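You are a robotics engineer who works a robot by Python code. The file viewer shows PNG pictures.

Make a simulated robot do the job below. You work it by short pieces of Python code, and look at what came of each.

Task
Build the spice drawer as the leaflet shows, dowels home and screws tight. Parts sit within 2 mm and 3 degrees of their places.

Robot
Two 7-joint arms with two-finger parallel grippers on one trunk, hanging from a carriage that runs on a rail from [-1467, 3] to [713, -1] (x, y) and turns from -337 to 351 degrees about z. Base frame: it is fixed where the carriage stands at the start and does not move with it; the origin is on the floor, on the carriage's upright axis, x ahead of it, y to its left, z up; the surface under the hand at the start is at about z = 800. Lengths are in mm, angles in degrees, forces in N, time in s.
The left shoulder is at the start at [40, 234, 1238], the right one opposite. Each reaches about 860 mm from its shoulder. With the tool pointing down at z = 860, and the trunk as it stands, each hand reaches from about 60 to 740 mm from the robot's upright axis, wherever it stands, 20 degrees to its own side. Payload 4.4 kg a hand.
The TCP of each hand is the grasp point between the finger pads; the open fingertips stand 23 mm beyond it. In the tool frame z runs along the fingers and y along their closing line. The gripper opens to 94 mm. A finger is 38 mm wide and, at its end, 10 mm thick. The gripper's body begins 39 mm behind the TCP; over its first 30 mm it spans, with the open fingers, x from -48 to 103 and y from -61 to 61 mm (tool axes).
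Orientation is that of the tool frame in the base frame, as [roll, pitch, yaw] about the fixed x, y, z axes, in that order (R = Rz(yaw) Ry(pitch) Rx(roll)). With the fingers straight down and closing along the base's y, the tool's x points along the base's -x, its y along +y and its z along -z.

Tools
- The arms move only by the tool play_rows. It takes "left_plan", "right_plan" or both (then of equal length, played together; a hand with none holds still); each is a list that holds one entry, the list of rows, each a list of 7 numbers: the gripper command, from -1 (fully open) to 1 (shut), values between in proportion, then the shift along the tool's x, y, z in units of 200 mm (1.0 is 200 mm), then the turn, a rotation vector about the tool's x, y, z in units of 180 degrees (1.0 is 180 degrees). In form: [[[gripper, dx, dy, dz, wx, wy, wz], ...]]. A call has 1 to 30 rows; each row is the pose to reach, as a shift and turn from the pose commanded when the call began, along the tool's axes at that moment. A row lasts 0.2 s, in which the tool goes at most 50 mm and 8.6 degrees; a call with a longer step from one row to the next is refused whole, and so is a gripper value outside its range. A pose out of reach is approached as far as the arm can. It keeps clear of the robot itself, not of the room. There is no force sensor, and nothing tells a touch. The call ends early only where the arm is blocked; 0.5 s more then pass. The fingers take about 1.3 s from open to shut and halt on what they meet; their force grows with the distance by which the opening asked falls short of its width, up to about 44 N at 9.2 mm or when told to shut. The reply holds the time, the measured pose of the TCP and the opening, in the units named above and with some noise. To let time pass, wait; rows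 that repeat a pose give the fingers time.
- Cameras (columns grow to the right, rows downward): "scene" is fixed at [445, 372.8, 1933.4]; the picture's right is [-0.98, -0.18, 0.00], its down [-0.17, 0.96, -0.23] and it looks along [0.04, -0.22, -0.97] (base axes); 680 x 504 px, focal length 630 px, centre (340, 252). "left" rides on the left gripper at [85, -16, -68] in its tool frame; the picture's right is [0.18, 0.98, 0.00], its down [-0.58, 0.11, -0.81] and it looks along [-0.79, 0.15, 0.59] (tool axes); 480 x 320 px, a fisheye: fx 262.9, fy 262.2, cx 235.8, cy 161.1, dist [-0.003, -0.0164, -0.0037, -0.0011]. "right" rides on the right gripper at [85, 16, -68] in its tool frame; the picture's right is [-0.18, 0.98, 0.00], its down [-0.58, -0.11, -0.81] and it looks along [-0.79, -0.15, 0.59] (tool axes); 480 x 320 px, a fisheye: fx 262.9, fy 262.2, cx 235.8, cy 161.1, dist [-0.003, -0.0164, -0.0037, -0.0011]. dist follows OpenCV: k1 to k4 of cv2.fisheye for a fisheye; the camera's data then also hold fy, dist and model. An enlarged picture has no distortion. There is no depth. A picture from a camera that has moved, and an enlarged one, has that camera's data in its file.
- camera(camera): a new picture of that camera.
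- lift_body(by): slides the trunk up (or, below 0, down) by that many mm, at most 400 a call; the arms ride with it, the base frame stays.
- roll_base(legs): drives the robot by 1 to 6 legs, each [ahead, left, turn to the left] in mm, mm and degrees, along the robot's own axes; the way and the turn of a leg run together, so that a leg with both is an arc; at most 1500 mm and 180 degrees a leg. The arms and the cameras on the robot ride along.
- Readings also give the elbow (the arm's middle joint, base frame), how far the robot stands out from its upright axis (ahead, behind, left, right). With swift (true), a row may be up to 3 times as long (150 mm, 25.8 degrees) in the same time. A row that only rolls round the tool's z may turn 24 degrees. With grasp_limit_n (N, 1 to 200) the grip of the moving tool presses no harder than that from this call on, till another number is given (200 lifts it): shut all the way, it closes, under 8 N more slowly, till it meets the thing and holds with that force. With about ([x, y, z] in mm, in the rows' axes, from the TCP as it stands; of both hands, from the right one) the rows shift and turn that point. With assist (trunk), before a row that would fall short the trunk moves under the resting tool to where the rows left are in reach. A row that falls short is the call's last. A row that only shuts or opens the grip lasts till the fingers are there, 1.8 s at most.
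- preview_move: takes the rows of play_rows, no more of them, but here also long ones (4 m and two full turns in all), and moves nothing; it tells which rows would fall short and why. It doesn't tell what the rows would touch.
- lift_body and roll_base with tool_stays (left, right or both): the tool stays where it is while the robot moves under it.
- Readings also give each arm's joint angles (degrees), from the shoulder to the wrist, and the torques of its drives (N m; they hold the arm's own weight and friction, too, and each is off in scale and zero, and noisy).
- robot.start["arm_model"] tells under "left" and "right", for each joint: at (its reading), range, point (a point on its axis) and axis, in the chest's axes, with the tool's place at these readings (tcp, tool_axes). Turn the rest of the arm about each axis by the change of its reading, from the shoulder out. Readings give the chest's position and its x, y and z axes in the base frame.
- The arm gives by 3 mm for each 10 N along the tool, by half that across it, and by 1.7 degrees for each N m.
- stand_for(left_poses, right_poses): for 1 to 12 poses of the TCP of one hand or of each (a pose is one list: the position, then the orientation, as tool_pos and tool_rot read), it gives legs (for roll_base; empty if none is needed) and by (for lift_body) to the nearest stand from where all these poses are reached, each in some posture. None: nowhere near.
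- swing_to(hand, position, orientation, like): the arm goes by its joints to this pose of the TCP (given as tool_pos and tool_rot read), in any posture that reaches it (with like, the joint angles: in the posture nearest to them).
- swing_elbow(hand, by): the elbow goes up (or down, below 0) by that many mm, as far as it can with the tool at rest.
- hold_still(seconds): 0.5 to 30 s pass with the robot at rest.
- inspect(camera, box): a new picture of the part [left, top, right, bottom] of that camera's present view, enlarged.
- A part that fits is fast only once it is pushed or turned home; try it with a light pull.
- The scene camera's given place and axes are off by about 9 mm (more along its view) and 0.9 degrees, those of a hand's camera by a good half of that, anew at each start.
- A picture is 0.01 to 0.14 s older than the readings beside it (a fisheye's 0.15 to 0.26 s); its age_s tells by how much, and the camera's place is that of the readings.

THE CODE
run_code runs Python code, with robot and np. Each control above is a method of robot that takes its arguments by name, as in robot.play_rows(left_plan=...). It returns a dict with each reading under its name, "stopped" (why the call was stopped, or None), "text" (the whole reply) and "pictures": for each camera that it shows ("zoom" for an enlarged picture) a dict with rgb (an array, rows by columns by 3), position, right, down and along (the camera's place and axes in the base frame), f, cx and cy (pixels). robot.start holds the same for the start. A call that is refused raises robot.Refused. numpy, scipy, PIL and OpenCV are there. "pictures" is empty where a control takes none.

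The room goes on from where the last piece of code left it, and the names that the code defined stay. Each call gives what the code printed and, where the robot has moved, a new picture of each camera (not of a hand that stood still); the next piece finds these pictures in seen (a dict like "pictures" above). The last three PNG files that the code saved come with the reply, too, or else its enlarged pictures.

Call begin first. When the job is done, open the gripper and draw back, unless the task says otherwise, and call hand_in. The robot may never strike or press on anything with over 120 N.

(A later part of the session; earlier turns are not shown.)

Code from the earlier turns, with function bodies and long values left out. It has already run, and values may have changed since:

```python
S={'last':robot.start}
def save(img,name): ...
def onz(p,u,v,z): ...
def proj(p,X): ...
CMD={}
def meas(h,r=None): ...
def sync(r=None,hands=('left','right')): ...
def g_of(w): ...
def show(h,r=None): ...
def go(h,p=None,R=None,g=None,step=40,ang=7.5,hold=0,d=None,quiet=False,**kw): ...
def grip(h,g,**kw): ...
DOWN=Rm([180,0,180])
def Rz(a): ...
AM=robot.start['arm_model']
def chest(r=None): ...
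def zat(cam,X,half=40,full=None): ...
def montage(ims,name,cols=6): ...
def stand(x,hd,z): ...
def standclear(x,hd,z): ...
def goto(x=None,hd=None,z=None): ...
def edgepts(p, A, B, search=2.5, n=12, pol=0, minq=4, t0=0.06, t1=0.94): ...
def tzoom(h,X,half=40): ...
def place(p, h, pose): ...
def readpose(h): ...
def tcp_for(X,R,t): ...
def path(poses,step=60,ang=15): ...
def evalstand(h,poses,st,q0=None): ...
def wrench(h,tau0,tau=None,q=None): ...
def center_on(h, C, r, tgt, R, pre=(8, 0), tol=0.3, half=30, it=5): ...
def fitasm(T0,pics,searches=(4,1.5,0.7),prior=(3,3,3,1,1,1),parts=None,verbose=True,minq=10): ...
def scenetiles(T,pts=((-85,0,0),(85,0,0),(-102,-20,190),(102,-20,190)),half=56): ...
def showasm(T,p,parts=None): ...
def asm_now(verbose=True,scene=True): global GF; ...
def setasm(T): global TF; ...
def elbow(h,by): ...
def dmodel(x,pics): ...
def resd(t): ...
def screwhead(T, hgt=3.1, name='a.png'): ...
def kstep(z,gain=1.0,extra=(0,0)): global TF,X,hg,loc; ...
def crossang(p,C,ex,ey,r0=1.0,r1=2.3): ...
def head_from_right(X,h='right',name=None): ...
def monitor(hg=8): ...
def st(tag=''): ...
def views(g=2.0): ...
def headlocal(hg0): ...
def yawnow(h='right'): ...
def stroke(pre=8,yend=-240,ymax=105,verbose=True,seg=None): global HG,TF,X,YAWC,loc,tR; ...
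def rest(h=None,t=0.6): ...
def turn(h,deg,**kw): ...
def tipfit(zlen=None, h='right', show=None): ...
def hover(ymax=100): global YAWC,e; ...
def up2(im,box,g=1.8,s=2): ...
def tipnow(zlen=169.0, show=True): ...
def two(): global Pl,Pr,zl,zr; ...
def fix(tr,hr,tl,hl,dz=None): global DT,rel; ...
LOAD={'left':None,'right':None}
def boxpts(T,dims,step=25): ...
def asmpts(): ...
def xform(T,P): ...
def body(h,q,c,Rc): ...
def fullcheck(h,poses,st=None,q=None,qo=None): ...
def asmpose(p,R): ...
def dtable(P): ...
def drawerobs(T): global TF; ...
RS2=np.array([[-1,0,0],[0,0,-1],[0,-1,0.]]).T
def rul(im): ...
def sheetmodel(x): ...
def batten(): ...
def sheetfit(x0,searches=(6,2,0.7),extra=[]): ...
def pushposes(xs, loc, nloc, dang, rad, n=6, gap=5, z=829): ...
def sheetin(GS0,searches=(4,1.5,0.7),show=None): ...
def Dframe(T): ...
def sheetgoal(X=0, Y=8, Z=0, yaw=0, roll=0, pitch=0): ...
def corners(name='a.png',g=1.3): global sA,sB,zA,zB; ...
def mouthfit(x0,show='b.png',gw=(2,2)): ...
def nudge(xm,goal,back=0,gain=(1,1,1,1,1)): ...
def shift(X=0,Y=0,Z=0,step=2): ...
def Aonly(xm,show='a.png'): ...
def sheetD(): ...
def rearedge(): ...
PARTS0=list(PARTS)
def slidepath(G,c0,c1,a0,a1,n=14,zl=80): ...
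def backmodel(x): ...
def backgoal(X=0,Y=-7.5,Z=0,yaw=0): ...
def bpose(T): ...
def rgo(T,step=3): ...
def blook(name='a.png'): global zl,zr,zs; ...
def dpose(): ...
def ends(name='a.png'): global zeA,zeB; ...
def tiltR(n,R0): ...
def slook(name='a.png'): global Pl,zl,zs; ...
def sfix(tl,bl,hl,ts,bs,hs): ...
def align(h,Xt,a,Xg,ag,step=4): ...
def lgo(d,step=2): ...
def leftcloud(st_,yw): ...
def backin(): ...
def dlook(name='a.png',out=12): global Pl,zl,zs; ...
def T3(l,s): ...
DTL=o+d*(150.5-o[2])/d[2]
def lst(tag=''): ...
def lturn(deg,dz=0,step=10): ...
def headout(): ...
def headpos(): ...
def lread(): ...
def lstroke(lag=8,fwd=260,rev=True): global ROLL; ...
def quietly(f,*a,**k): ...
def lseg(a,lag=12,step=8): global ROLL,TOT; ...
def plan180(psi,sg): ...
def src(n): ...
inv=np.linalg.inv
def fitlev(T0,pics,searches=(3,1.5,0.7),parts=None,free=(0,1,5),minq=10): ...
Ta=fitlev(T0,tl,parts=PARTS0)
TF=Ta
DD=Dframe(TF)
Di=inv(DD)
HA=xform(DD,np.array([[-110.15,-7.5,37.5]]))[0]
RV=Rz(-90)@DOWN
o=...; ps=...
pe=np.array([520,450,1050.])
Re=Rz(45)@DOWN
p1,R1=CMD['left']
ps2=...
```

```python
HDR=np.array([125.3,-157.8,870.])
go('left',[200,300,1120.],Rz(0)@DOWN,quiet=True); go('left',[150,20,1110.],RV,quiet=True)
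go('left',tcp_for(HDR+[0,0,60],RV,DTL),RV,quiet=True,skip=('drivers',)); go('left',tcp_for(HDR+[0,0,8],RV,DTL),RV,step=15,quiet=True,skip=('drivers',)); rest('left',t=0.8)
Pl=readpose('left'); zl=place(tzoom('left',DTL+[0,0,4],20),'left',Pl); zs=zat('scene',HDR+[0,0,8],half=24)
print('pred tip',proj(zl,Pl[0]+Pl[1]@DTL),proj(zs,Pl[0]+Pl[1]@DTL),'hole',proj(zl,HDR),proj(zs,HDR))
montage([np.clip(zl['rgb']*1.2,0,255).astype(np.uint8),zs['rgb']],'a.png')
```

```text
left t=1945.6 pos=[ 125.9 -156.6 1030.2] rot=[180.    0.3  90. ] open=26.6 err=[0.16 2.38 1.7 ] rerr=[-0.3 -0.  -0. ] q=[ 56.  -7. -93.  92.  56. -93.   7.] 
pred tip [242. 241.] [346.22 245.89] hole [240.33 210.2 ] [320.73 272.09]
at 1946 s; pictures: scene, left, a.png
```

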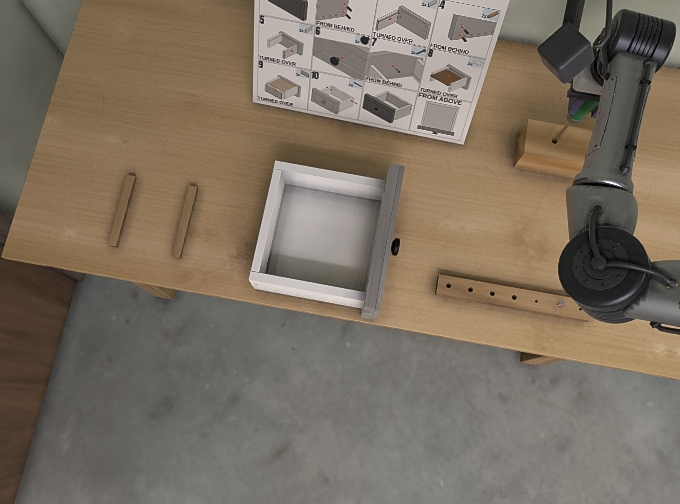

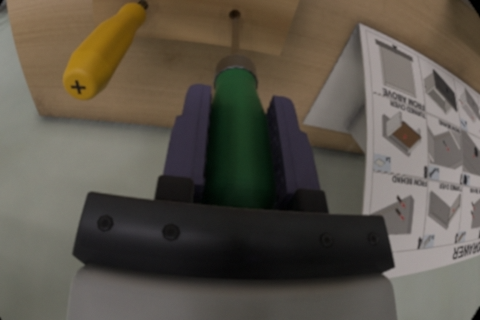

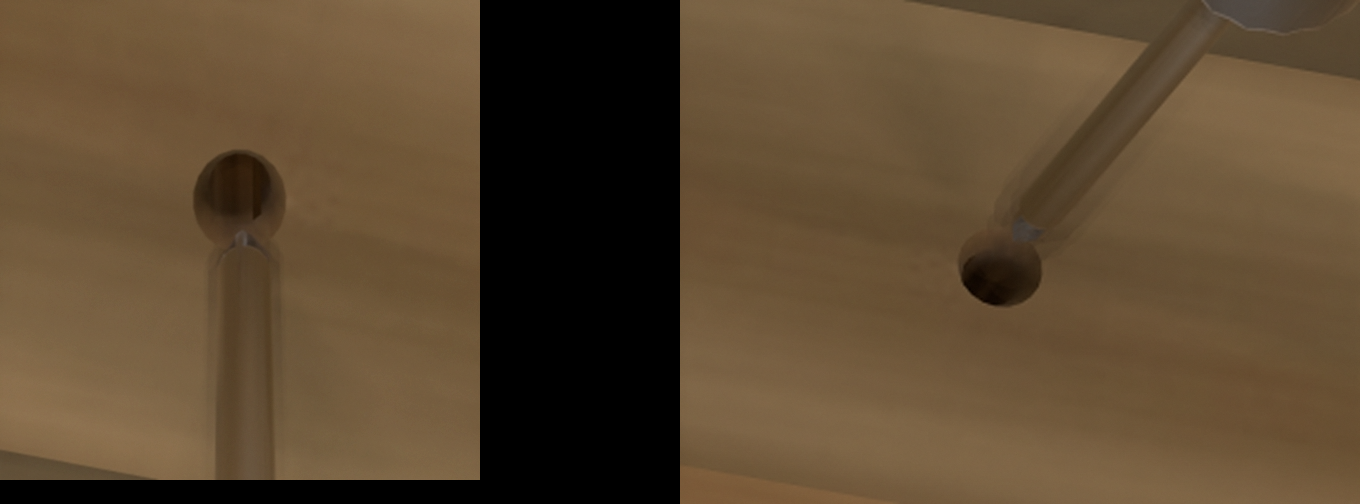

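```python
Xt=T3((242,238),(343,240)); Xh=T3((240,200),(320,269)); print(Xt,Xh,Xt-Xh)
d=Xh-Xt; d[2]=0
go('left',d=d,step=3,quiet=True,skip=('drivers',)); rest('left',t=0.5); tL=np.array(S['last']['left_joint torques'])
for dz in (12,15,20):
    go('left',d=[0,0,-dz],step=5,quiet=True,skip=('drivers',)); rest('left',t=0.5); F=wrench('left',tL)[0]; print('F',F)
    if meas('left')[0][2]-CMD['left'][0][2]>4: break
```

```text
[ 125.53 -157.62  879.08] [ 125.28 -157.51  869.89] [ 0.24 -0.12  9.2 ]
left t=1946.4 pos=[ 126.  -156.5 1030.2] rot=[180.    0.3  90.1] open=26.6 err=[0.51 2.36 1.7 ] rerr=[-0.3 -0.   0.1] q=[ 56.  -7. -93.  92.  56. -93.   7.] 
left t=1948.0 pos=[ 127.4 -158.4 1016.9] rot=[180.    0.3  90.1] open=26.6 err=[1.91 0.46 0.4 ] rerr=[-0.3 -0.   0.1] q=[ 55.  -7. -93.  91.  55. -92.   6.] 
F [-0.78 -0.14  0.3 ]
left t=1949.3 pos=[ 125.1 -158.2 1002.7] rot=[180.    0.3  90. ] open=26.6 err=[-0.39  0.66  1.2 ] rerr=[-0.3 -0.  -0. ] q=[ 54.  -7. -94.  89.  54. -90.   6.] 
F [-0.78  1.2   0.77]
left t=1950.9 pos=[ 125.9 -158.2  982. ] rot=[180.    0.3  90.1] open=26.6 err=[0.41 0.66 0.5 ] rerr=[-0.3 -0.   0.1] q=[ 52.  -7. -95.  87.  53. -88.   5.] 
F [-0.44  0.53  0.95]
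at 1951 s; pictures: scene, left
```

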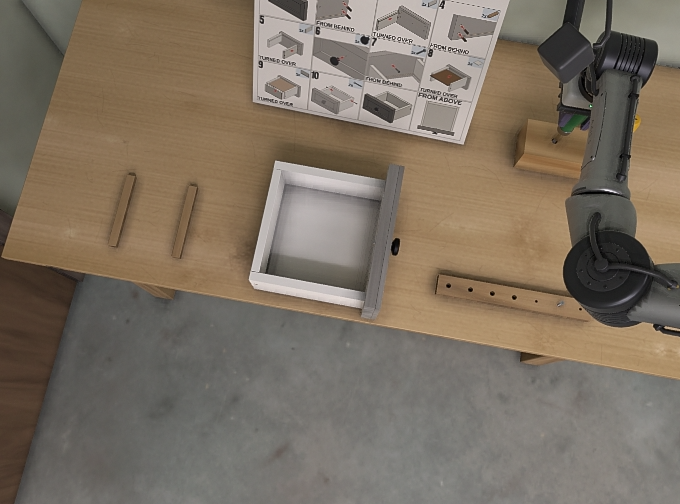

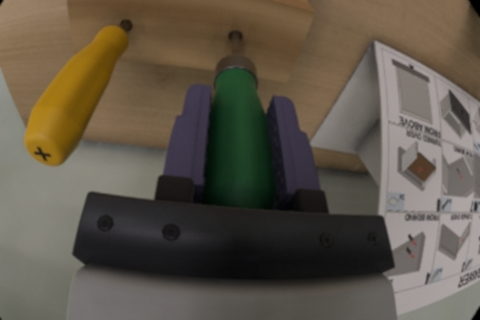

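```python
p=CMD['left'][0].copy(); p[2]=956.5
go('left',p,step=5,quiet=True,skip=('drivers',)); rest('left',t=0.6); print('F',wrench('left',tL)[0])
LOADdrv=LOAD['left']; PDRV=CMD['left'][0].copy()
grip('left',g_of(50),skip=('drivers',)); LOAD['left']=None; rest('left',t=0.5)
go('left',d=[0,0,100],step=20,skip=('drivers',)); rest('left',t=0.5)
```

```text
left t=1953.0 pos=[ 125.7 -158.6  957.6] rot=[180.    0.3  90. ] open=26.6 err=[0.21 0.26 1.1 ] rerr=[-0.3 -0.  -0. ] q=[ 51.  -8. -97.  83.  52. -85.   4.] 
F [-1.5  -1.6  -0.81]
left t=1953.9 pos=[ 125.6 -158.6  957.6] rot=[180.    0.3  90. ] open=49.8 err=[0.11 0.26 1.1 ] rerr=[-0.3 -0.  -0. ] q=[ 51.  -8. -97.  84.  52. -85.   4.] 
left t=1954.4 pos=[ 125.7 -158.6  957.6] rot=[180.    0.3  90. ] open=49.8 err=[0.21 0.26 1.1 ] rerr=[-0.3 -0.  -0. ] q=[ 51.  -8. -97.  84.  52. -85.   4.] 
left t=1955.9 pos=[ 125.  -157.3 1057.9] rot=[180.    0.3  90. ] open=49.8 err=[-0.49  1.56  1.4 ] rerr=[-0.3 -0.  -0. ] q=[ 57.  -7. -90.  95.  58. -96.   8.] 
left t=1956.4 pos=[ 125.4 -157.4 1057.6] rot=[180.    0.3  90.1] open=49.8 err=[-0.09  1.46  1.1 ] rerr=[-0.3 -0.   0.1] q=[ 57.  -7. -90.  94.  58. -96.   8.]
at 1956 s; pictures: scene, left
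```

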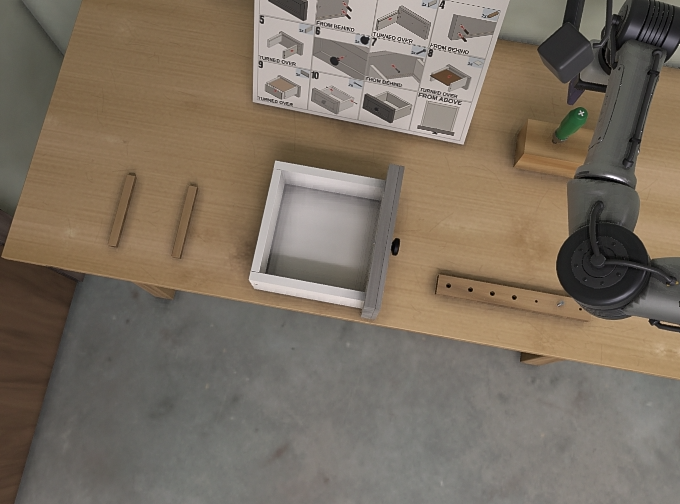

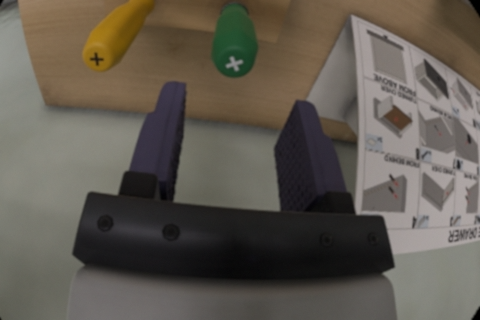

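```python
C2=np.array([72.9,131.9,838.5]); R0=Rz(0)@DOWN
ps=path([CMD['left'],(np.array([140,0,1080.]),RV),(C2+[8,0,120],R0),(C2+[8,0,15],R0)])
print(fullcheck('left',ps))
for st in [(-195,2,1350),(-195,2,1300),(-260,2,1350),(-260,2,1400)]:
    print(st,evalstand('left',[(C2+[8,0,120],R0),(C2+[8,0,15],R0)],st), standclear(*st))
zs=zat('scene',C2,half=20); save(zs['rgb'],'a.png'); print(proj(zs,C2), proj(zs,[72.9,131.9,818.4]))
```

```text
{'err': np.float64(0.0), 'marg': 15, 'q': array([ 26.,  34., -82., 107.,  31., -78.,  73.]), 'hand-table': 31, 'hand-drivers': 19}
(-195, 2, 1350) (np.float64(13.0), 13, 158, array([  71.,   35., -118.,  131.,   51.,  -73.,  104.]), array([  61.,   31., -122.,  116.,   43.,  -65.,  101.]), 8) {'left': {'wall': [184.0, 193.0], 'leaflet': [130.0, 82.0], 'cab': [968.0, 991.0], 'table': [287.0, 183.0], 'drivers': [95.0, 0.0], 'drawer': [268.0, 239.0]}, 'right': {'wall': [99.0, 383.0], 'leaflet': [422.0, 486.0], 'cab': [823.0, 698.0], 'table': [492.0, 648.0], 'drivers': [310.0, 539.0], 'drawer': [630.0, 522.0]}}
(-195, 2, 1300) (np.float64(7.3), 7, 158, array([  69.,   38., -107.,  137.,   56.,  -83.,  101.]), array([  59.,   36., -112.,  124.,   45.,  -74.,   98.]), 7) {'left': {'wall': [184.0, 193.0], 'leaflet': [103.0, 79.0], 'cab': [968.0, 991.0], 'table': [237.0, 133.0], 'drivers': [45.0, -7.0], 'drawer': [237.0, 232.0]}, 'right': {'wall': [99.0, 383.0], 'leaflet': [384.0, 460.0], 'cab': [823.0, 698.0], 'table': [442.0, 598.0], 'drivers': [266.0, 500.0], 'drawer': [580.0, 472.0]}}
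(-260, 2, 1350) (np.float64(22.4), 22, 158, array([  68.,   37., -107.,  122.,   58.,  -75.,   90.]), array([  58.,   32., -111.,  107.,   50.,  -66.,   87.]), 8) {'left': {'wall': [184.0, 193.0], 'leaflet': [167.0, 144.0], 'cab': [1033.0, 1056.0], 'table': [287.0, 183.0], 'drivers': [95.0, 0.0], 'drawer': [319.0, 297.0]}, 'right': {'wall': [99.0, 383.0], 'leaflet': [466.0, 486.0], 'cab': [888.0, 763.0], 'table': [492.0, 648.0], 'drivers': [342.0, 511.0], 'drawer': [641.0, 524.0]}}
(-260, 2, 1400) (25, 29, 158, array([  62.,   35., -108.,  115.,   53.,  -72.,   88.]), array([  54.,   30., -111.,   99.,   47.,  -61.,   85.]), 9) {'left': {'wall': [184.0, 193.0], 'leaflet': [192.0, 146.0], 'cab': [1033.0, 1056.0], 'table': [337.0, 233.0], 'drivers': [145.0, 18.0], 'drawer': [350.0, 311.0]}, 'right': {'wall': [99.0, 383.0], 'leaflet': [502.0, 513.0], 'cab': [888.0, 763.0], 'table': [542.0, 698.0], 'drivers': [384.0, 554.0], 'drawer': [690.0, 574.0]}}
[344.2  250.79] [280.92 279.17]
at 1956 s; pictures: a.png
```

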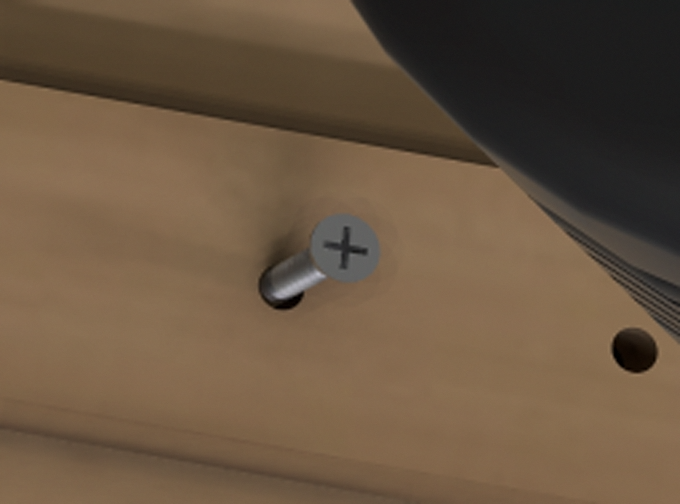

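```python
go('left',d=[0,0,30],quiet=True,skip=('drivers',)); go('left',[140,0,1080.],RV,quiet=True,g=g_of(30))
go('left',C2+[8,0,120],R0,quiet=True); go('left',tcp_for(C2+[0,0,25],R0,[8,0,15]),R0,step=20,quiet=True); rest('left',t=0.7)
Pl=readpose('left'); zl=place(tzoom('left',Pl[1].T@(C2-[0,0,8]-Pl[0]),35),'left',Pl)
print(proj(zl,C2),proj(zl,[72.9,131.9,818.4]))
montage([np.clip(zl['rgb']*1.2,0,255).astype(np.uint8),zs['rgb']],'a.png')
```

```text
left t=1963.0 pos=[ 79.5 132.3 880.5] rot=[-179.7    0.   180. ] open=29.8 err=[-1.4  0.4  2. ] rerr=[-0.3  0.   0. ] q=[ 27.  36. -81. 112.  32. -81.  74.] 
[240.58 310.57] [240.8  175.79]
at 1963 s; pictures: scene, left, a.png
```

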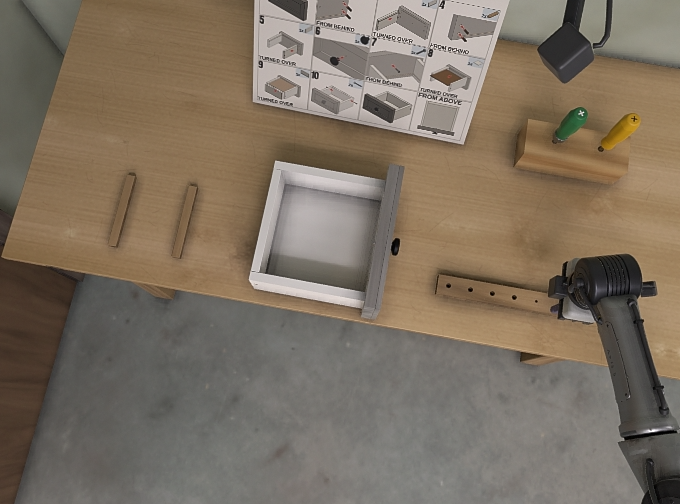

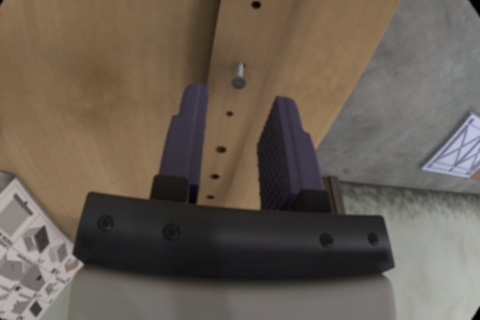

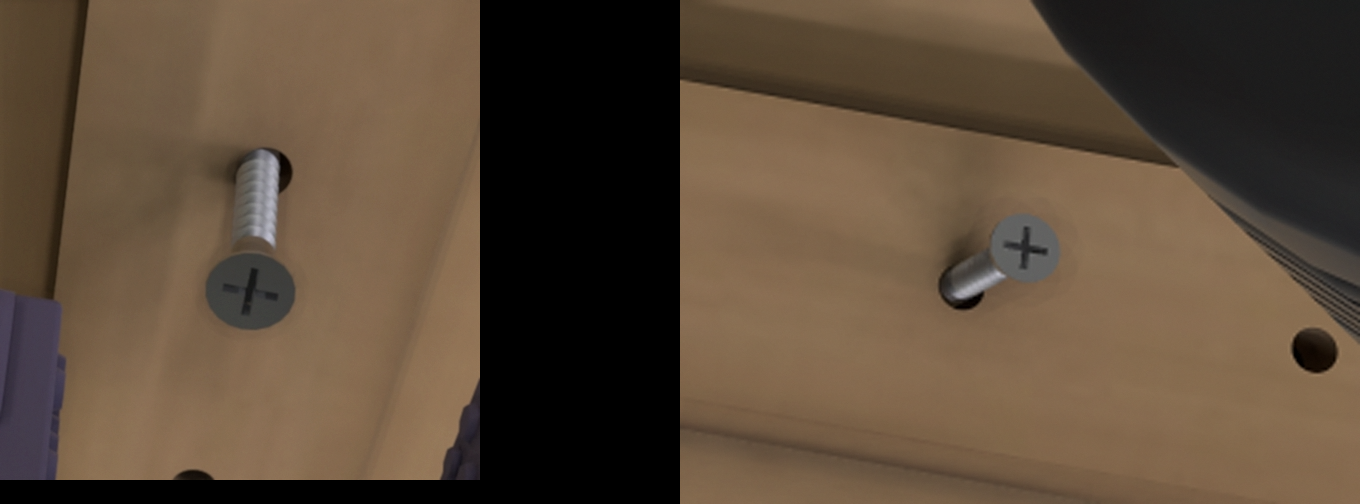

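```python
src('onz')
hl=onz(zl,250,291,838.5); bl=onz(zl,259,168,818.4); hs=onz(zs,346,247,838.5); bs=onz(zs,279,285,818.4)
print(hl,bl,hl-bl); print(hs,bs,hs-bs)
print(T3((250,291),(346,247)),T3((259,168),(279,285)), T3((263,172),(281,287)))
```

```text
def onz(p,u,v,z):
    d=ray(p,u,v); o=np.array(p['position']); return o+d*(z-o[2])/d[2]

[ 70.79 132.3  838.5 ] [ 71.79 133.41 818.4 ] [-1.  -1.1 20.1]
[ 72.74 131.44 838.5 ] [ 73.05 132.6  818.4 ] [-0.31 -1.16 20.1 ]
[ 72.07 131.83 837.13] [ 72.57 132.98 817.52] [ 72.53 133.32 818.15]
at 1963 s; pictures: none, as the robot has not moved
```

```python
RG=tiltR([-0.5,-1.13,20],R0)
C=np.array([71.2,132.3,838.0])
t,z,C=center_on('left',C,3.9,[8,0,15],RG)
print(t,C); show('left'); save(np.clip(z['rgb']*1.2,0,255).astype(np.uint8),'a.png')
```

```text
in tool [ 8.05  0.2  42.48]
in tool [ 8.93 -1.09 23.26]
in tool [ 7.35  0.6  15.25]
in tool [ 9.51 -0.54 14.25]
in tool [ 7.06  1.15 15.45]
in tool [ 7.72 -0.02 14.8 ]
[ 7.72 -0.02 14.8 ] [ 72.4  132.55 838.  ]
left t=1969.4 pos=[ 80.6 131.9 852.4] rot=[176.7   1.6 179.8] open=29.8 err=[ 1.68  0.   -0.77] rerr=[ 0.07 -0.17 -0.16] q=[ 26.  33. -83. 106.  28. -81.  75.]
at 1969 s; pictures: scene, left, a.png
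```

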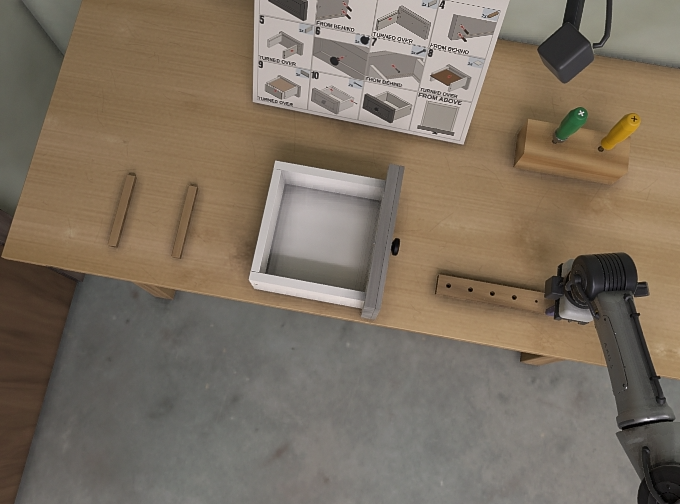

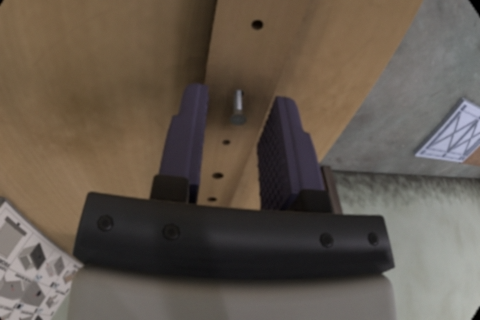

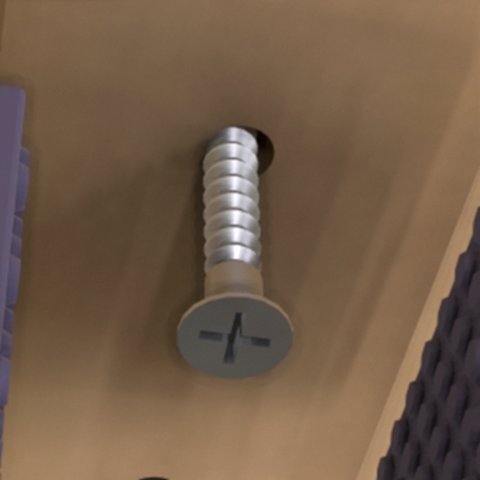

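```python
grip('left',1.0,grasp_limit_n=20); rest('left',t=0.6)
z1=tzoom('left',[7,0,30],35)
go('left',d=-RG[:,2]*30,step=6); rest('left',t=0.5)
go('left',d=[0,0,40],step=15); rest('left',t=0.5)
z2=tzoom('left',[7,0,30],35)
montage([np.clip(z1['rgb']*1.2,0,255).astype(np.uint8),np.clip(z2['rgb']*1.2,0,255).astype(np.uint8)],'a.png')
```

```text
left t=1971.3 pos=[ 80.6 132.2 852.4] rot=[176.7   1.6 179.8] open=6.4 err=[ 1.68  0.3  -0.77] rerr=[ 0.07 -0.17 -0.16] q=[ 26.  33. -83. 107.  28. -81.  75.] 
left t=1971.9 pos=[ 80.7 132.2 852.4] rot=[176.7   1.6 179.8] open=6.3 err=[ 1.78  0.3  -0.77] rerr=[ 0.07 -0.17 -0.16] q=[ 26.  33. -83. 106.  28. -81.  75.] 
left t=1973.6 pos=[ 80.  130.2 881. ] rot=[176.7   1.6 179.8] open=6.3 err=[ 1.83 -0.01 -2.11] rerr=[ 0.07 -0.17 -0.16] q=[ 27.  34. -82. 112.  29. -85.  76.] 
left t=1974.1 pos=[ 79.8 130.2 880.8] rot=[176.7   1.6 179.8] open=6.3 err=[ 1.63 -0.01 -2.31] rerr=[ 0.07 -0.17 -0.16] q=[ 27.  34. -82. 112.  29. -85.  76.] 
left t=1975.1 pos=[ 79.9 129.1 921.4] rot=[176.7   1.6 179.8] open=6.3 err=[ 1.73 -1.11 -1.71] rerr=[ 0.07 -0.17 -0.16] q=[ 28.  35. -80. 118.  31. -91.  77.] 
left t=1975.6 pos=[ 79.8 129.  921.5] rot=[176.7   1.6 179.8] open=6.3 err=[ 1.63 -1.21 -1.61] rerr=[ 0.07 -0.17 -0.16] q=[ 28.  35. -80. 118.  31. -91.  77.]
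at 1976 s; pictures: scene, left, a.png
```

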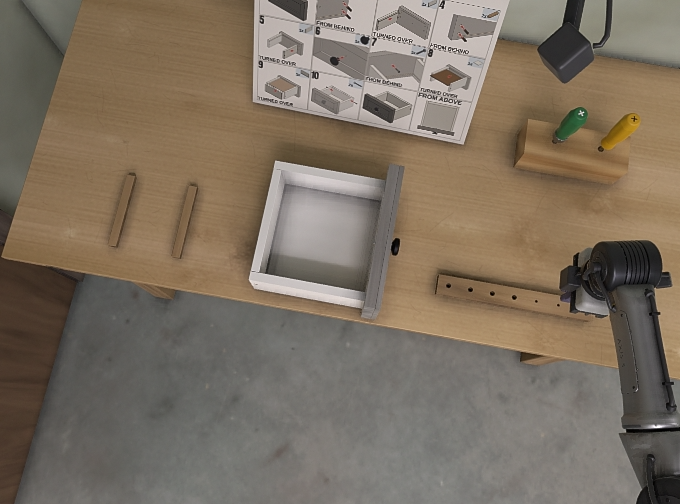

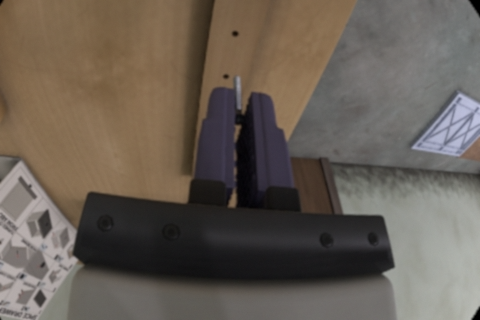

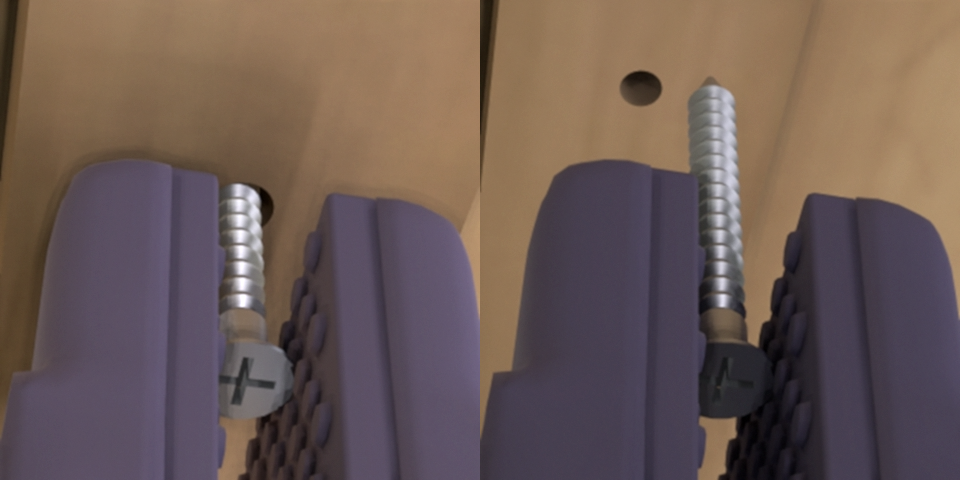

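```python
SGN=-1; nB=-DD[:3,0].copy(); HB=HA.copy(); RSD=DD[:3,:3]@Rz(90)@RS2; print(np.round(RSD,3),nB)
tS=np.array([7,0,52.])
ps=path([CMD['left'],(np.array([130,250,1020.]),R0),(np.array([110,440,1030.]),RS2)])
o=fullcheck('left',ps); print(o)
c0,Rc0=chest()
for st in [(310,15,1250),(310,15,1300),(280,15,1250)]:
    c1,Rc1=stand(*st); p1=c1+Rc1@Rc0.T@(np.array([110,440,1030.])-c0); R1=Rc1@Rc0.T@RS2
    ps2=path([(p1,R1),(tcp_for(HA+nB*80,RSD,tS),RSD),(tcp_for(HA-nB*20,RSD,tS),RSD)])
    print(st,p1,fullcheck('left',ps2,st=st,q=o['q'])); print(standclear(*st)['right'])
```

```text
[[-1.    0.   -0.01]
 [ 0.01  0.   -1.  ]
 [-0.   -1.    0.  ]] [ 0.01  1.   -0.  ]
{'err': np.float64(0.2), 'marg': 1, 'q': array([  7.,  68., -45.,  76., 163., -89., -39.])}
(310, 15, 1250) [511.02 494.81 878.3 ] {'err': np.float64(0.2), 'marg': 1, 'q': array([ 20.,  43., -56.,  89., 142., -68., -22.]), 'hand-table': 41, 'hand-drawer': 9}
{'wall': [126.0, 507.0], 'leaflet': [124.0, 543.0], 'cab': [341.0, 225.0], 'table': [392.0, 548.0], 'drivers': [292.0, 825.0], 'drawer': [313.0, 535.0]}
(310, 15, 1300) [511.02 494.81 928.3 ] {'err': np.float64(0.2), 'marg': 1, 'q': array([ 20.,  39., -57.,  79., 141., -72., -28.]), 'hand-table': 41, 'hand-drawer': 9}
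{'wall': [126.0, 507.0], 'leaflet': [167.0, 570.0], 'cab': [341.0, 225.0], 'table': [442.0, 598.0], 'drivers': [327.0, 849.0], 'drawer': [357.0, 578.0]}
(280, 15, 1250) [481.02 494.81 878.3 ] {'err': np.float64(0.2), 'marg': 1, 'q': array([ 24.,  40., -56.,  84., 142., -70., -21.]), 'hand-table': 41, 'hand-drawer': 9}
{'wall': [126.0, 507.0], 'leaflet': [124.0, 543.0], 'cab': [371.0, 255.0], 'table': [392.0, 548.0], 'drivers': [270.0, 801.0], 'drawer': [313.0, 520.0]}
at 1976 s; pictures: none, as the robot has not moved
```

```python
st=(310,15,1250); c1,Rc1=stand(*st)
for pm in ([170,350,1080.],[200,380,1100.],[150,420,1090.]):
  pm=np.array(pm); o=fullcheck('left',path([CMD['left'],(np.array([100,180,1000.]),R0),(pm,R0)])); 
  p1=c1+Rc1@Rc0.T@(pm-c0); R1=Rc1@Rc0.T@R0
  for pw in ([600,450,900.],[620,420,880.],[580,470,930.]):
    ps2=path([(p1,R1),(np.array(pw),RSD),(tcp_for(HA+nB*60,RSD,tS),RSD),(tcp_for(HA-nB*20,RSD,tS),RSD)])
    print(pm,o['marg'],p1,pw,fullcheck('left',ps2,st=st,q=o['q']))
```

```text
[ 170.  350. 1080.] 15 [589.69 420.57 928.3 ] [600, 450, 900.0] {'err': np.float64(0.2), 'marg': 11, 'q': array([ 21.,  44., -57.,  89., 143., -67., -23.]), 'hand-table': 41, 'hand-drawer': 9}
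[ 170.  350. 1080.] 15 [589.69 420.57 928.3 ] [620, 420, 880.0] {'err': np.float64(0.2), 'marg': 14, 'q': array([ 20.,  43., -56.,  89., 142., -68., -22.]), 'hand-table': 41, 'hand-drawer': 9}
[ 170.  350. 1080.] 15 [589.69 420.57 928.3 ] [580, 470, 930.0] {'err': np.float64(0.2), 'marg': 7, 'q': array([ 22.,  44., -59.,  89., 145., -67., -23.]), 'hand-table': 41, 'hand-drawer': 9}
[ 200.  380. 1100.] 15 [612.2  456.54 948.3 ] [600, 450, 900.0] {'err': np.float64(0.2), 'marg': 11, 'q': array([ 21.,  44., -57.,  89., 143., -67., -22.]), 'hand-table': 41, 'hand-drawer': 9}
[ 200.  380. 1100.] 15 [612.2  456.54 948.3 ] [620, 420, 880.0] {'err': np.float64(0.2), 'marg': 14, 'q': array([ 20.,  43., -55.,  89., 142., -68., -22.]), 'hand-table': 41, 'hand-drawer': 9}
[ 200.  380. 1100.] 15 [612.2  456.54 948.3 ] [580, 470, 930.0] {'err': np.float64(0.2), 'marg': 8, 'q': array([ 22.,  44., -59.,  89., 144., -67., -23.]), 'hand-table': 41, 'hand-drawer': 9}
[ 150.  420. 1090.] 14 [554.49 484.3  938.3 ] [600, 450, 900.0] {'err': np.float64(0.2), 'marg': 9, 'q': array([ 24.,  45., -62.,  89., 147., -66., -25.]), 'hand-table': 41, 'hand-drawer': 9}
[ 150.  420. 1090.] 14 [554.49 484.3  938.3 ] [620, 420, 880.0] {'err': np.float64(0.1), 'marg': 12, 'q': array([ 23.,  44., -60.,  89., 145., -66., -24.]), 'hand-table': 41, 'hand-drawer': 9}
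[ 150.  420. 1090.] 14 [554.49 484.3  938.3 ] [580, 470, 930.0] {'err': np.float64(0.2), 'marg': 5, 'q': array([ 25.,  45., -63.,  89., 148., -65., -26.]), 'hand-table': 41, 'hand-drawer': 9}
at 1976 s; pictures: none, as the robot has not moved
```

```python
go('left',[100,180,1000.],R0,quiet=True); go('left',[170,350,1080.],R0,quiet=True); rest(t=0.5)
goto(310,15,1250); sync()
ps2=path([CMD['left'],(np.array([620,420,880.]),RSD),(tcp_for(HA+nB*40,RSD,tS),RSD),(tcp_for(HA+nB*12,RSD,tS),RSD)]); o=fullcheck('left',ps2); print(o)
assert o['err']<1 and o['marg']>5
go('left',[620,420,880.],RSD,quiet=True); go('left',tcp_for(HA+nB*40,RSD,tS),RSD,quiet=True); go('left',tcp_for(HA+nB*12,RSD,tS),RSD,step=10,quiet=True); rest('left',t=0.8)
def slook(name='a.png'):
    global zl,zs,Pl
    Pl=readpose('left'); zl=place(tzoom('left',[7,0,45],40),'left',Pl); zs=zat('scene',HB+nB*16,half=20)
    montage([np.clip(zl['rgb']*1.2,0,255).astype(np.uint8),zs['rgb']],name)
slook(); print(proj(zl,HA),proj(zs,HA))
```

```text
stand [300.9, -2.1, 14.2] [304.5, -0.9, 1249.2]
{'err': np.float64(0.2), 'marg': 13, 'q': array([ 21.,  46., -55.,  87., 145., -71., -24.]), 'hand-table': 46, 'hand-drawer': 41}
left t=1993.8 pos=[620.6 260.3 850.7] rot=[-90.1   0.1 179.8] open=6.3 err=[ 1.11 -1.94  0.1 ] rerr=[ 0.1  -0.1   0.12] q=[ 20.  45. -52.  86. 143. -72. -22.] 
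[235.73 146.93] [367.79 114.77]
at 1994 s; pictures: scene, right, left, a.png
```

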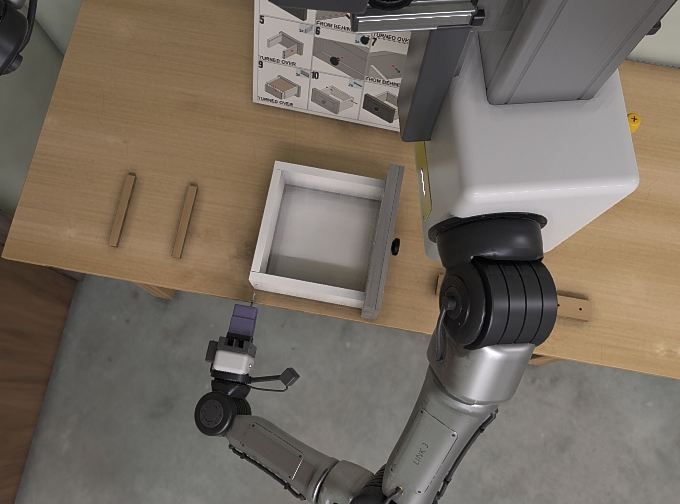

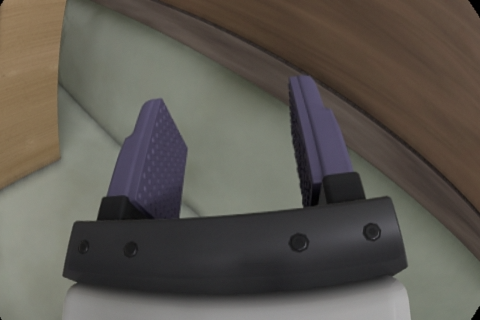

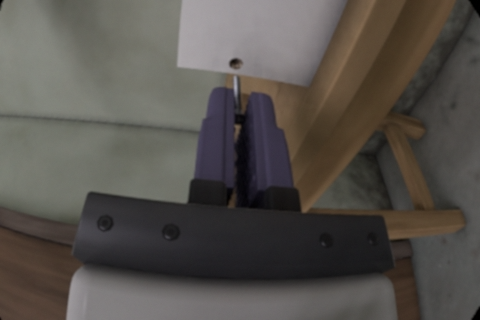

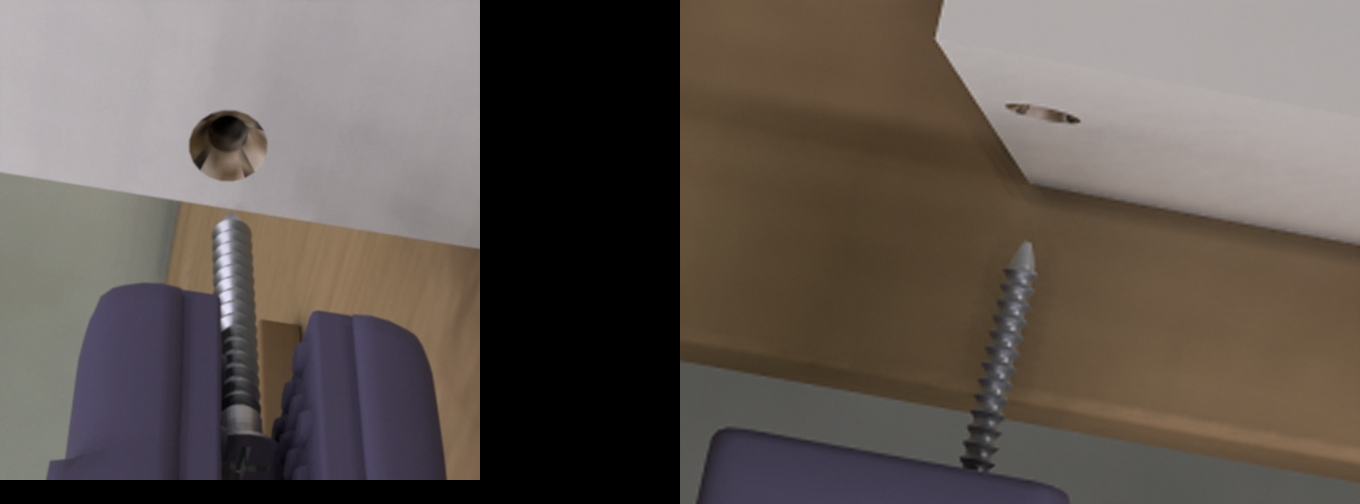

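```python
Xt,Xh,a=sfix((232,214),(242,418),(228,145),(348,242),(298,462),(363,113))
align('left',Xt,a,Xh+nB*3,-nB); slook()
```

```text
tip-hole [-1.39 14.29 -0.06] hole [612.37 198.21 851.44] axis [-0.02 -1.    0.03] tip in tool [ 8.55 -0.96 49.23] axis in tool [ 0.01 -0.03  1.  ] [array([-0.5,  2.7]), array([ 2.2, -0.9])] [array([-0.4,  2.2]), array([ 1.9, -0.7])]
left t=1995.2 pos=[620.2 251.4 851.3] rot=[ -91.4   -0.1 -179.5] open=6.3 err=[-0.17  0.36 -0.69] rerr=[-0.13  0.11  0.21] q=[ 20.  44. -53.  88. 142. -69. -21.]
at 1995 s; pictures: scene, left, a.png
```

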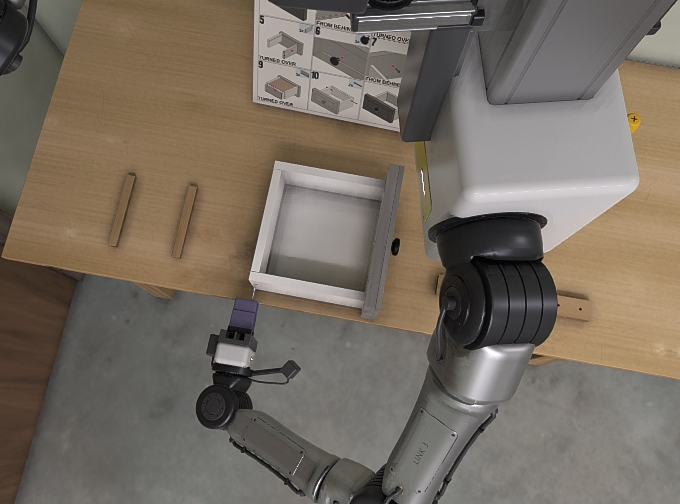

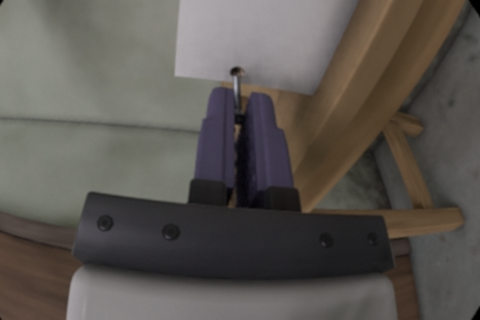

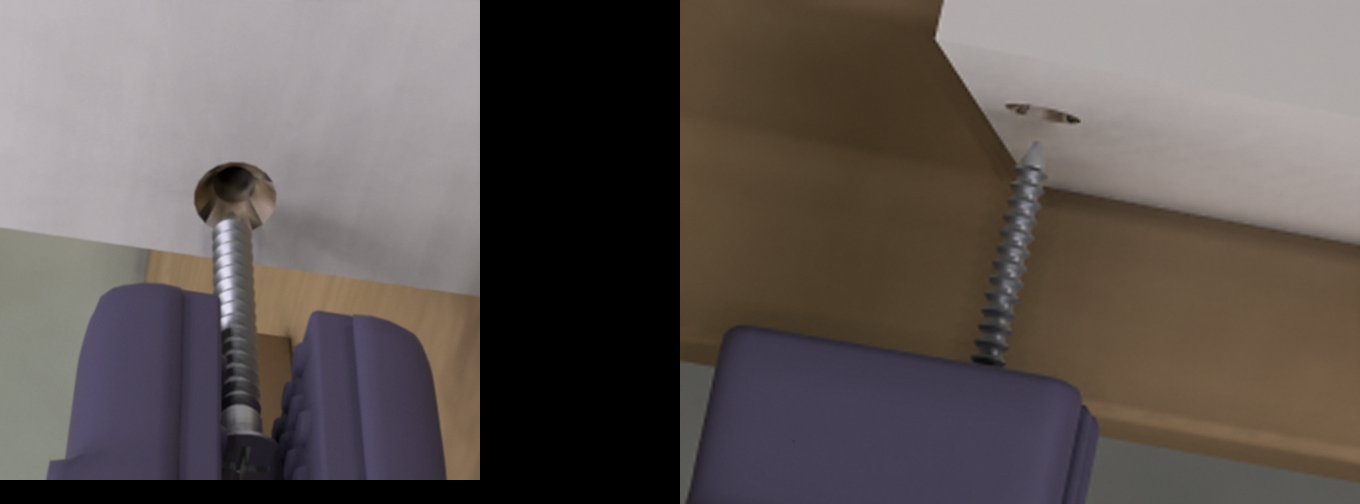

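```python
Xt,Xh,a=sfix((232,214),(242,418),(235,197),(357,142),(308,360),(363,113))
tL=np.array(S['last']['left_joint torques'])
d=(Xh-Xt); d=d-nB*(d@nB); print(d,(Xt-Xh)@nB)
P00=meas('left')[0]; gap0=(Xt-Xh)@nB
lgo(d-nB*(gap0+5)); print(wrench('left',tL)[0]); lgo(-nB*5); print(wrench('left',tL)[0], 'in',(P00-meas('left')[0])@nB-gap0)
slook()
```

```text
tip-hole [-0.16  3.3   0.44] hole [612.24 198.04 851.19] axis [-0.01 -1.    0.01] tip in tool [ 7.98 -0.89 49.62] axis in tool [ 0.02 -0.03  1.  ] [array([-0.9,  5.4]), array([ 4.4, -1.9])] [array([-0.8,  4.5]), array([ 3.7, -1.5])]
[ 0.18 -0.   -0.44] 3.3015611234595283
left t=1997.2 pos=[621.2 242.4 850.2] rot=[ -91.4   -0.1 -179.5] open=6.3 err=[ 0.7  -0.34 -1.35] rerr=[-0.13  0.11  0.21] q=[ 20.  44. -53.  89. 141. -68. -20.] 
[-0.5   0.44  0.9 ]
left t=1998.6 pos=[620.7 237.4 851. ] rot=[ -91.4   -0.1 -179.5] open=6.3 err=[ 0.23 -0.34 -0.55] rerr=[-0.13  0.11  0.21] q=[ 19.  44. -53.  90. 141. -67. -20.] 
[-0.85 -0.91  0.88] in 10.695467454558207
at 1999 s; pictures: scene, left, a.png
```

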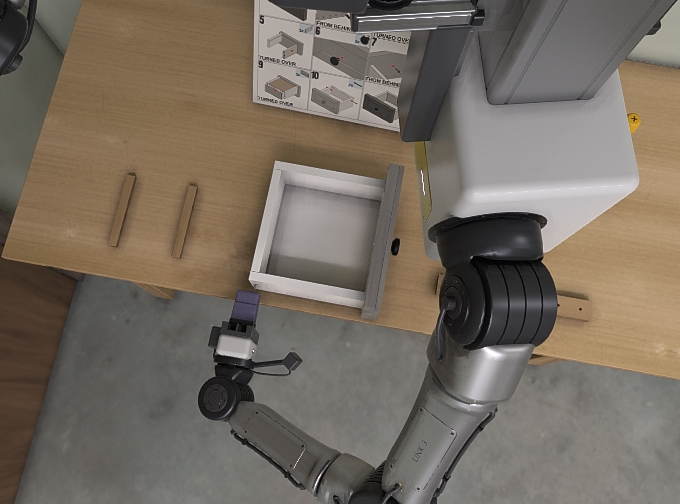

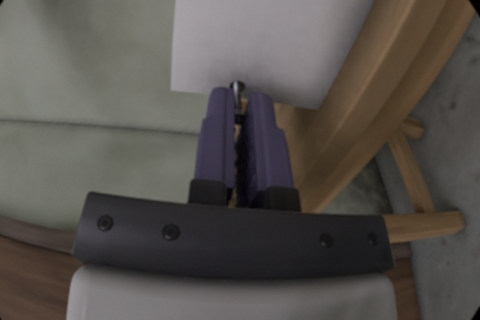

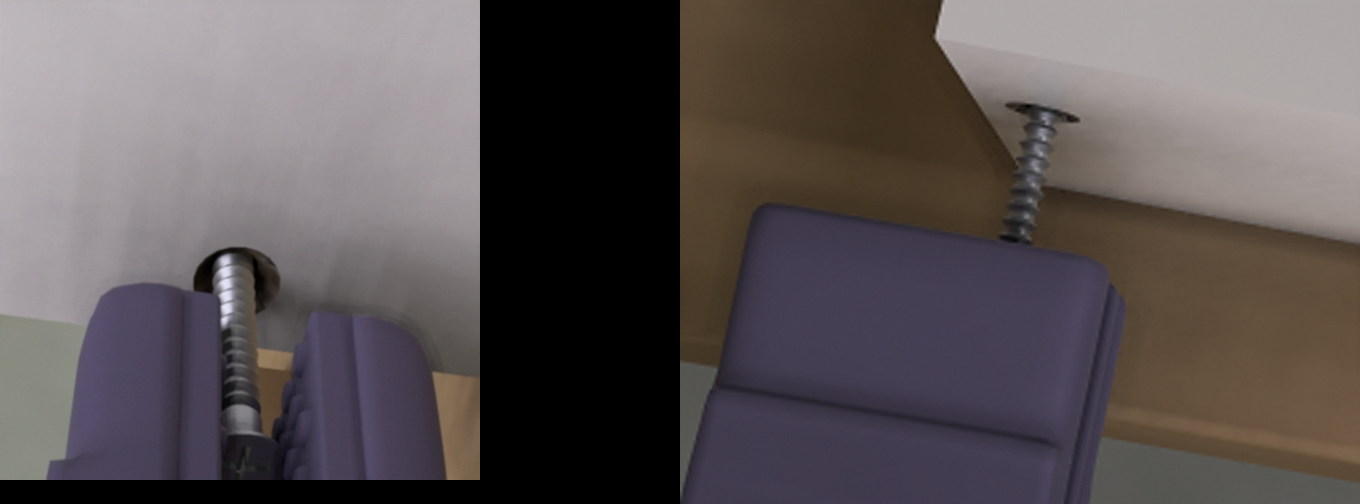

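```python
def drshift():
    z=zat('scene',xform(DD,np.array([[-105,-15,72.2]]))[0],half=20)
    ob=edgepts(z,*xform(DD,np.array([[-95.1,-40,72.2],[-95.1,-18,72.2]])),search=2.5,n=5,minq=6)
    return np.median([xform(Di,(o+d*(885.3-o[2])/d[2])[None])[0,0]+95.1 for o,d in ob]) if ob else np.nan
s0=drshift(); print(s0)
for k in range(6):
    lgo(-nB*(3 if k<2 else 1.5)); i=(P00-meas('left')[0])@nB-gap0; s=drshift()-s0; print('in',i,'shift',s,'F',wrench('left',tL)[0])
    if s>0.25 or i>20.8: break
slook()
```

```text
0.16441753496221168
left t=1999.9 pos=[620.7 234.6 850.4] rot=[ -91.4   -0.1 -179.6] open=6.3 err=[ 0.24 -0.14 -1.15] rerr=[-0.13  0.11  0.11] q=[ 19.  43. -53.  90. 140. -67. -20.] 
in 13.495424845793629 shift -0.001088929205735667 F [-0.36 -0.76  1.11]
left t=2001.2 pos=[620.1 231.8 850.2] rot=[ -91.4   -0.1 -179.6] open=6.3 err=[-0.34  0.06 -1.35] rerr=[-0.13  0.11  0.11] q=[ 19.  43. -53.  90. 140. -66. -20.] 
in 16.29869229082021 shift 0.016089012572280126 F [-1.08 -1.3   1.08]
left t=2002.2 pos=[621.1 228.3 850.6] rot=[ -91.4   -0.1 -179.6] open=6.3 err=[ 0.67 -1.94 -0.95] rerr=[-0.13  0.11  0.11] q=[ 19.  43. -54.  90. 140. -66. -20.] 
in 19.79312227354583 shift -0.009028351616706232 F [-0.39 -0.49  1.45]
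left t=2003.2 pos=[620.8 228.2 850.7] rot=[ -91.5    0.  -179.5] open=6.3 err=[ 0.38 -0.54 -0.85] rerr=[-0.03  0.01  0.21] q=[ 19.  43. -53.  90. 140. -66. -20.] 
in 19.894775778699852 shift -0.00648556227773156 F [-3.12 -3.07  2.02]
left t=2004.4 pos=[619.7 227.3 850. ] rot=[ -91.4    0.  -179.5] open=6.3 err=[-0.71  0.06 -1.55] rerr=[-0.13  0.01  0.21] q=[ 19.  43. -54.  90. 140. -66. -20.] 
in 20.800830514976006 shift 1.236269326019169 F [-2.34 -2.37  1.67]
at 2004 s; pictures: scene, left, a.png
```

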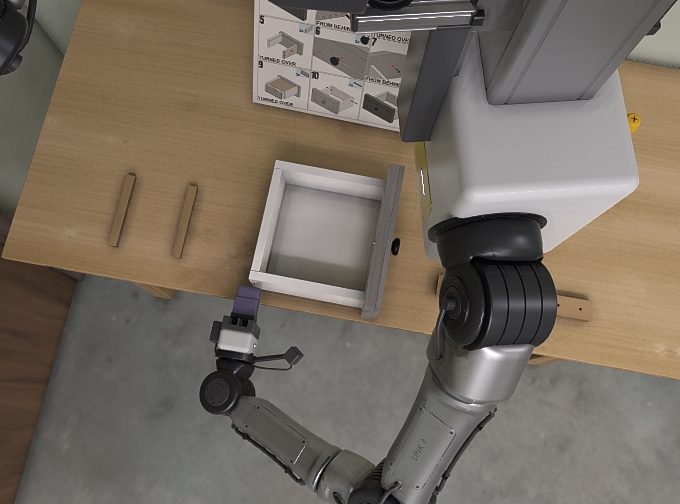

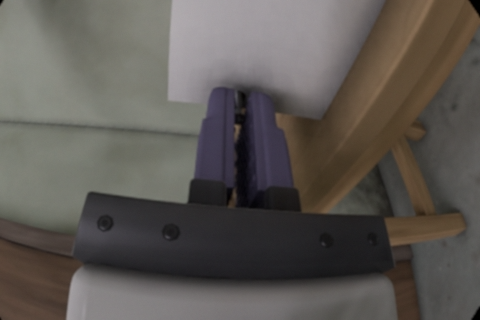

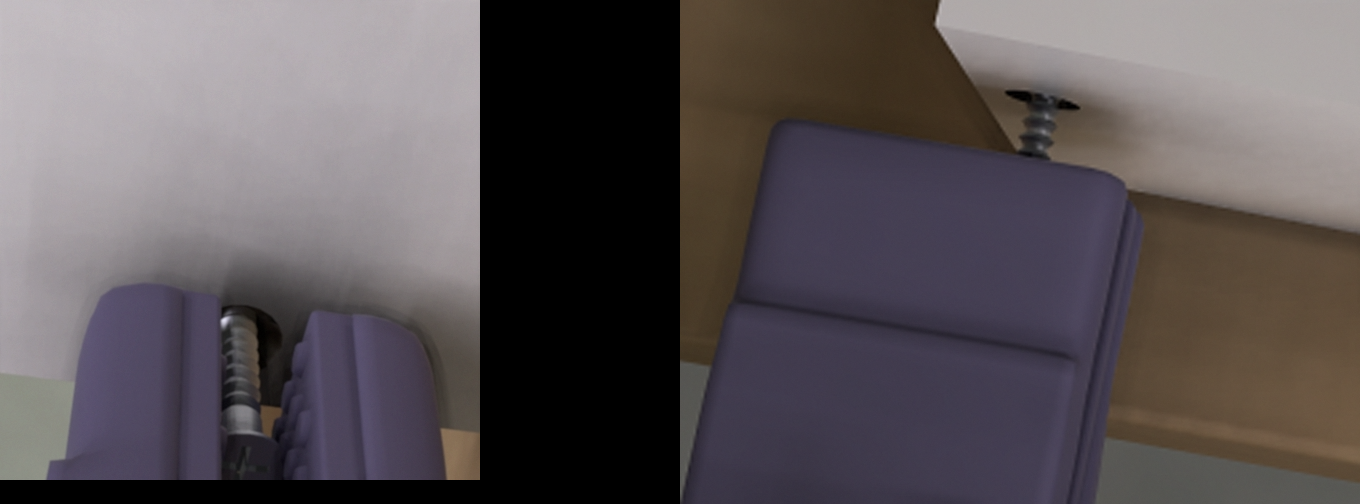

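```python
grip('left',g_of(22),skip=('drawer','table')); rest('left',t=0.5)
go('left',d=nB*25,step=5,quiet=True,skip=('drawer','table')); rest('left',t=0.6)
T0=TF.copy(); TF=fitlev(T0,scenetiles(T0),parts=PARTS0); DD=Dframe(TF); Di=inv(DD); drawerobs(TF); HA=xform(DD,np.array([[-110.15,-7.5,37.5]]))[0]; HB=HA.copy(); nB=-DD[:3,0].copy(); RSD=DD[:3,:3]@Rz(90)@RS2; print(HA,nB)
ends('b.png'); slook()
```

```text
left t=2005.3 pos=[620.1 226.9 850.3] rot=[ -91.4   -0.1 -179.6] open=22.3 err=[-0.31 -0.34 -1.25] rerr=[-0.13  0.11  0.11] q=[ 19.  43. -54.  90. 140. -66. -20.] 
left t=2005.8 pos=[620.1 226.7 850.2] rot=[ -91.4    0.  -179.5] open=22.3 err=[-0.31 -0.54 -1.35] rerr=[-0.13  0.01  0.21] q=[ 19.  43. -54.  90. 140. -66. -20.] 
left t=2007.9 pos=[621.3 251.5 850.7] rot=[ -91.4    0.  -179.5] open=22.3 err=[ 0.75 -0.74 -0.85] rerr=[-0.13  0.01  0.21] q=[ 19.  44. -52.  88. 141. -69. -21.] 
fit (0, 1, 5) [-0.21 -0.46 -0.29] n 198 inl 151 med 0.07942752338670722
[612.48 196.84 850.6 ] [0.01 1.   0.  ]
B: side end, back rear, back front (np.float64(0.61), np.float64(0.52), np.float64(-14.03))  A: (np.float64(0.64), np.float64(0.59), np.float64(-14.13))
at 2008 s; pictures: scene, left, b.png, a.png
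```

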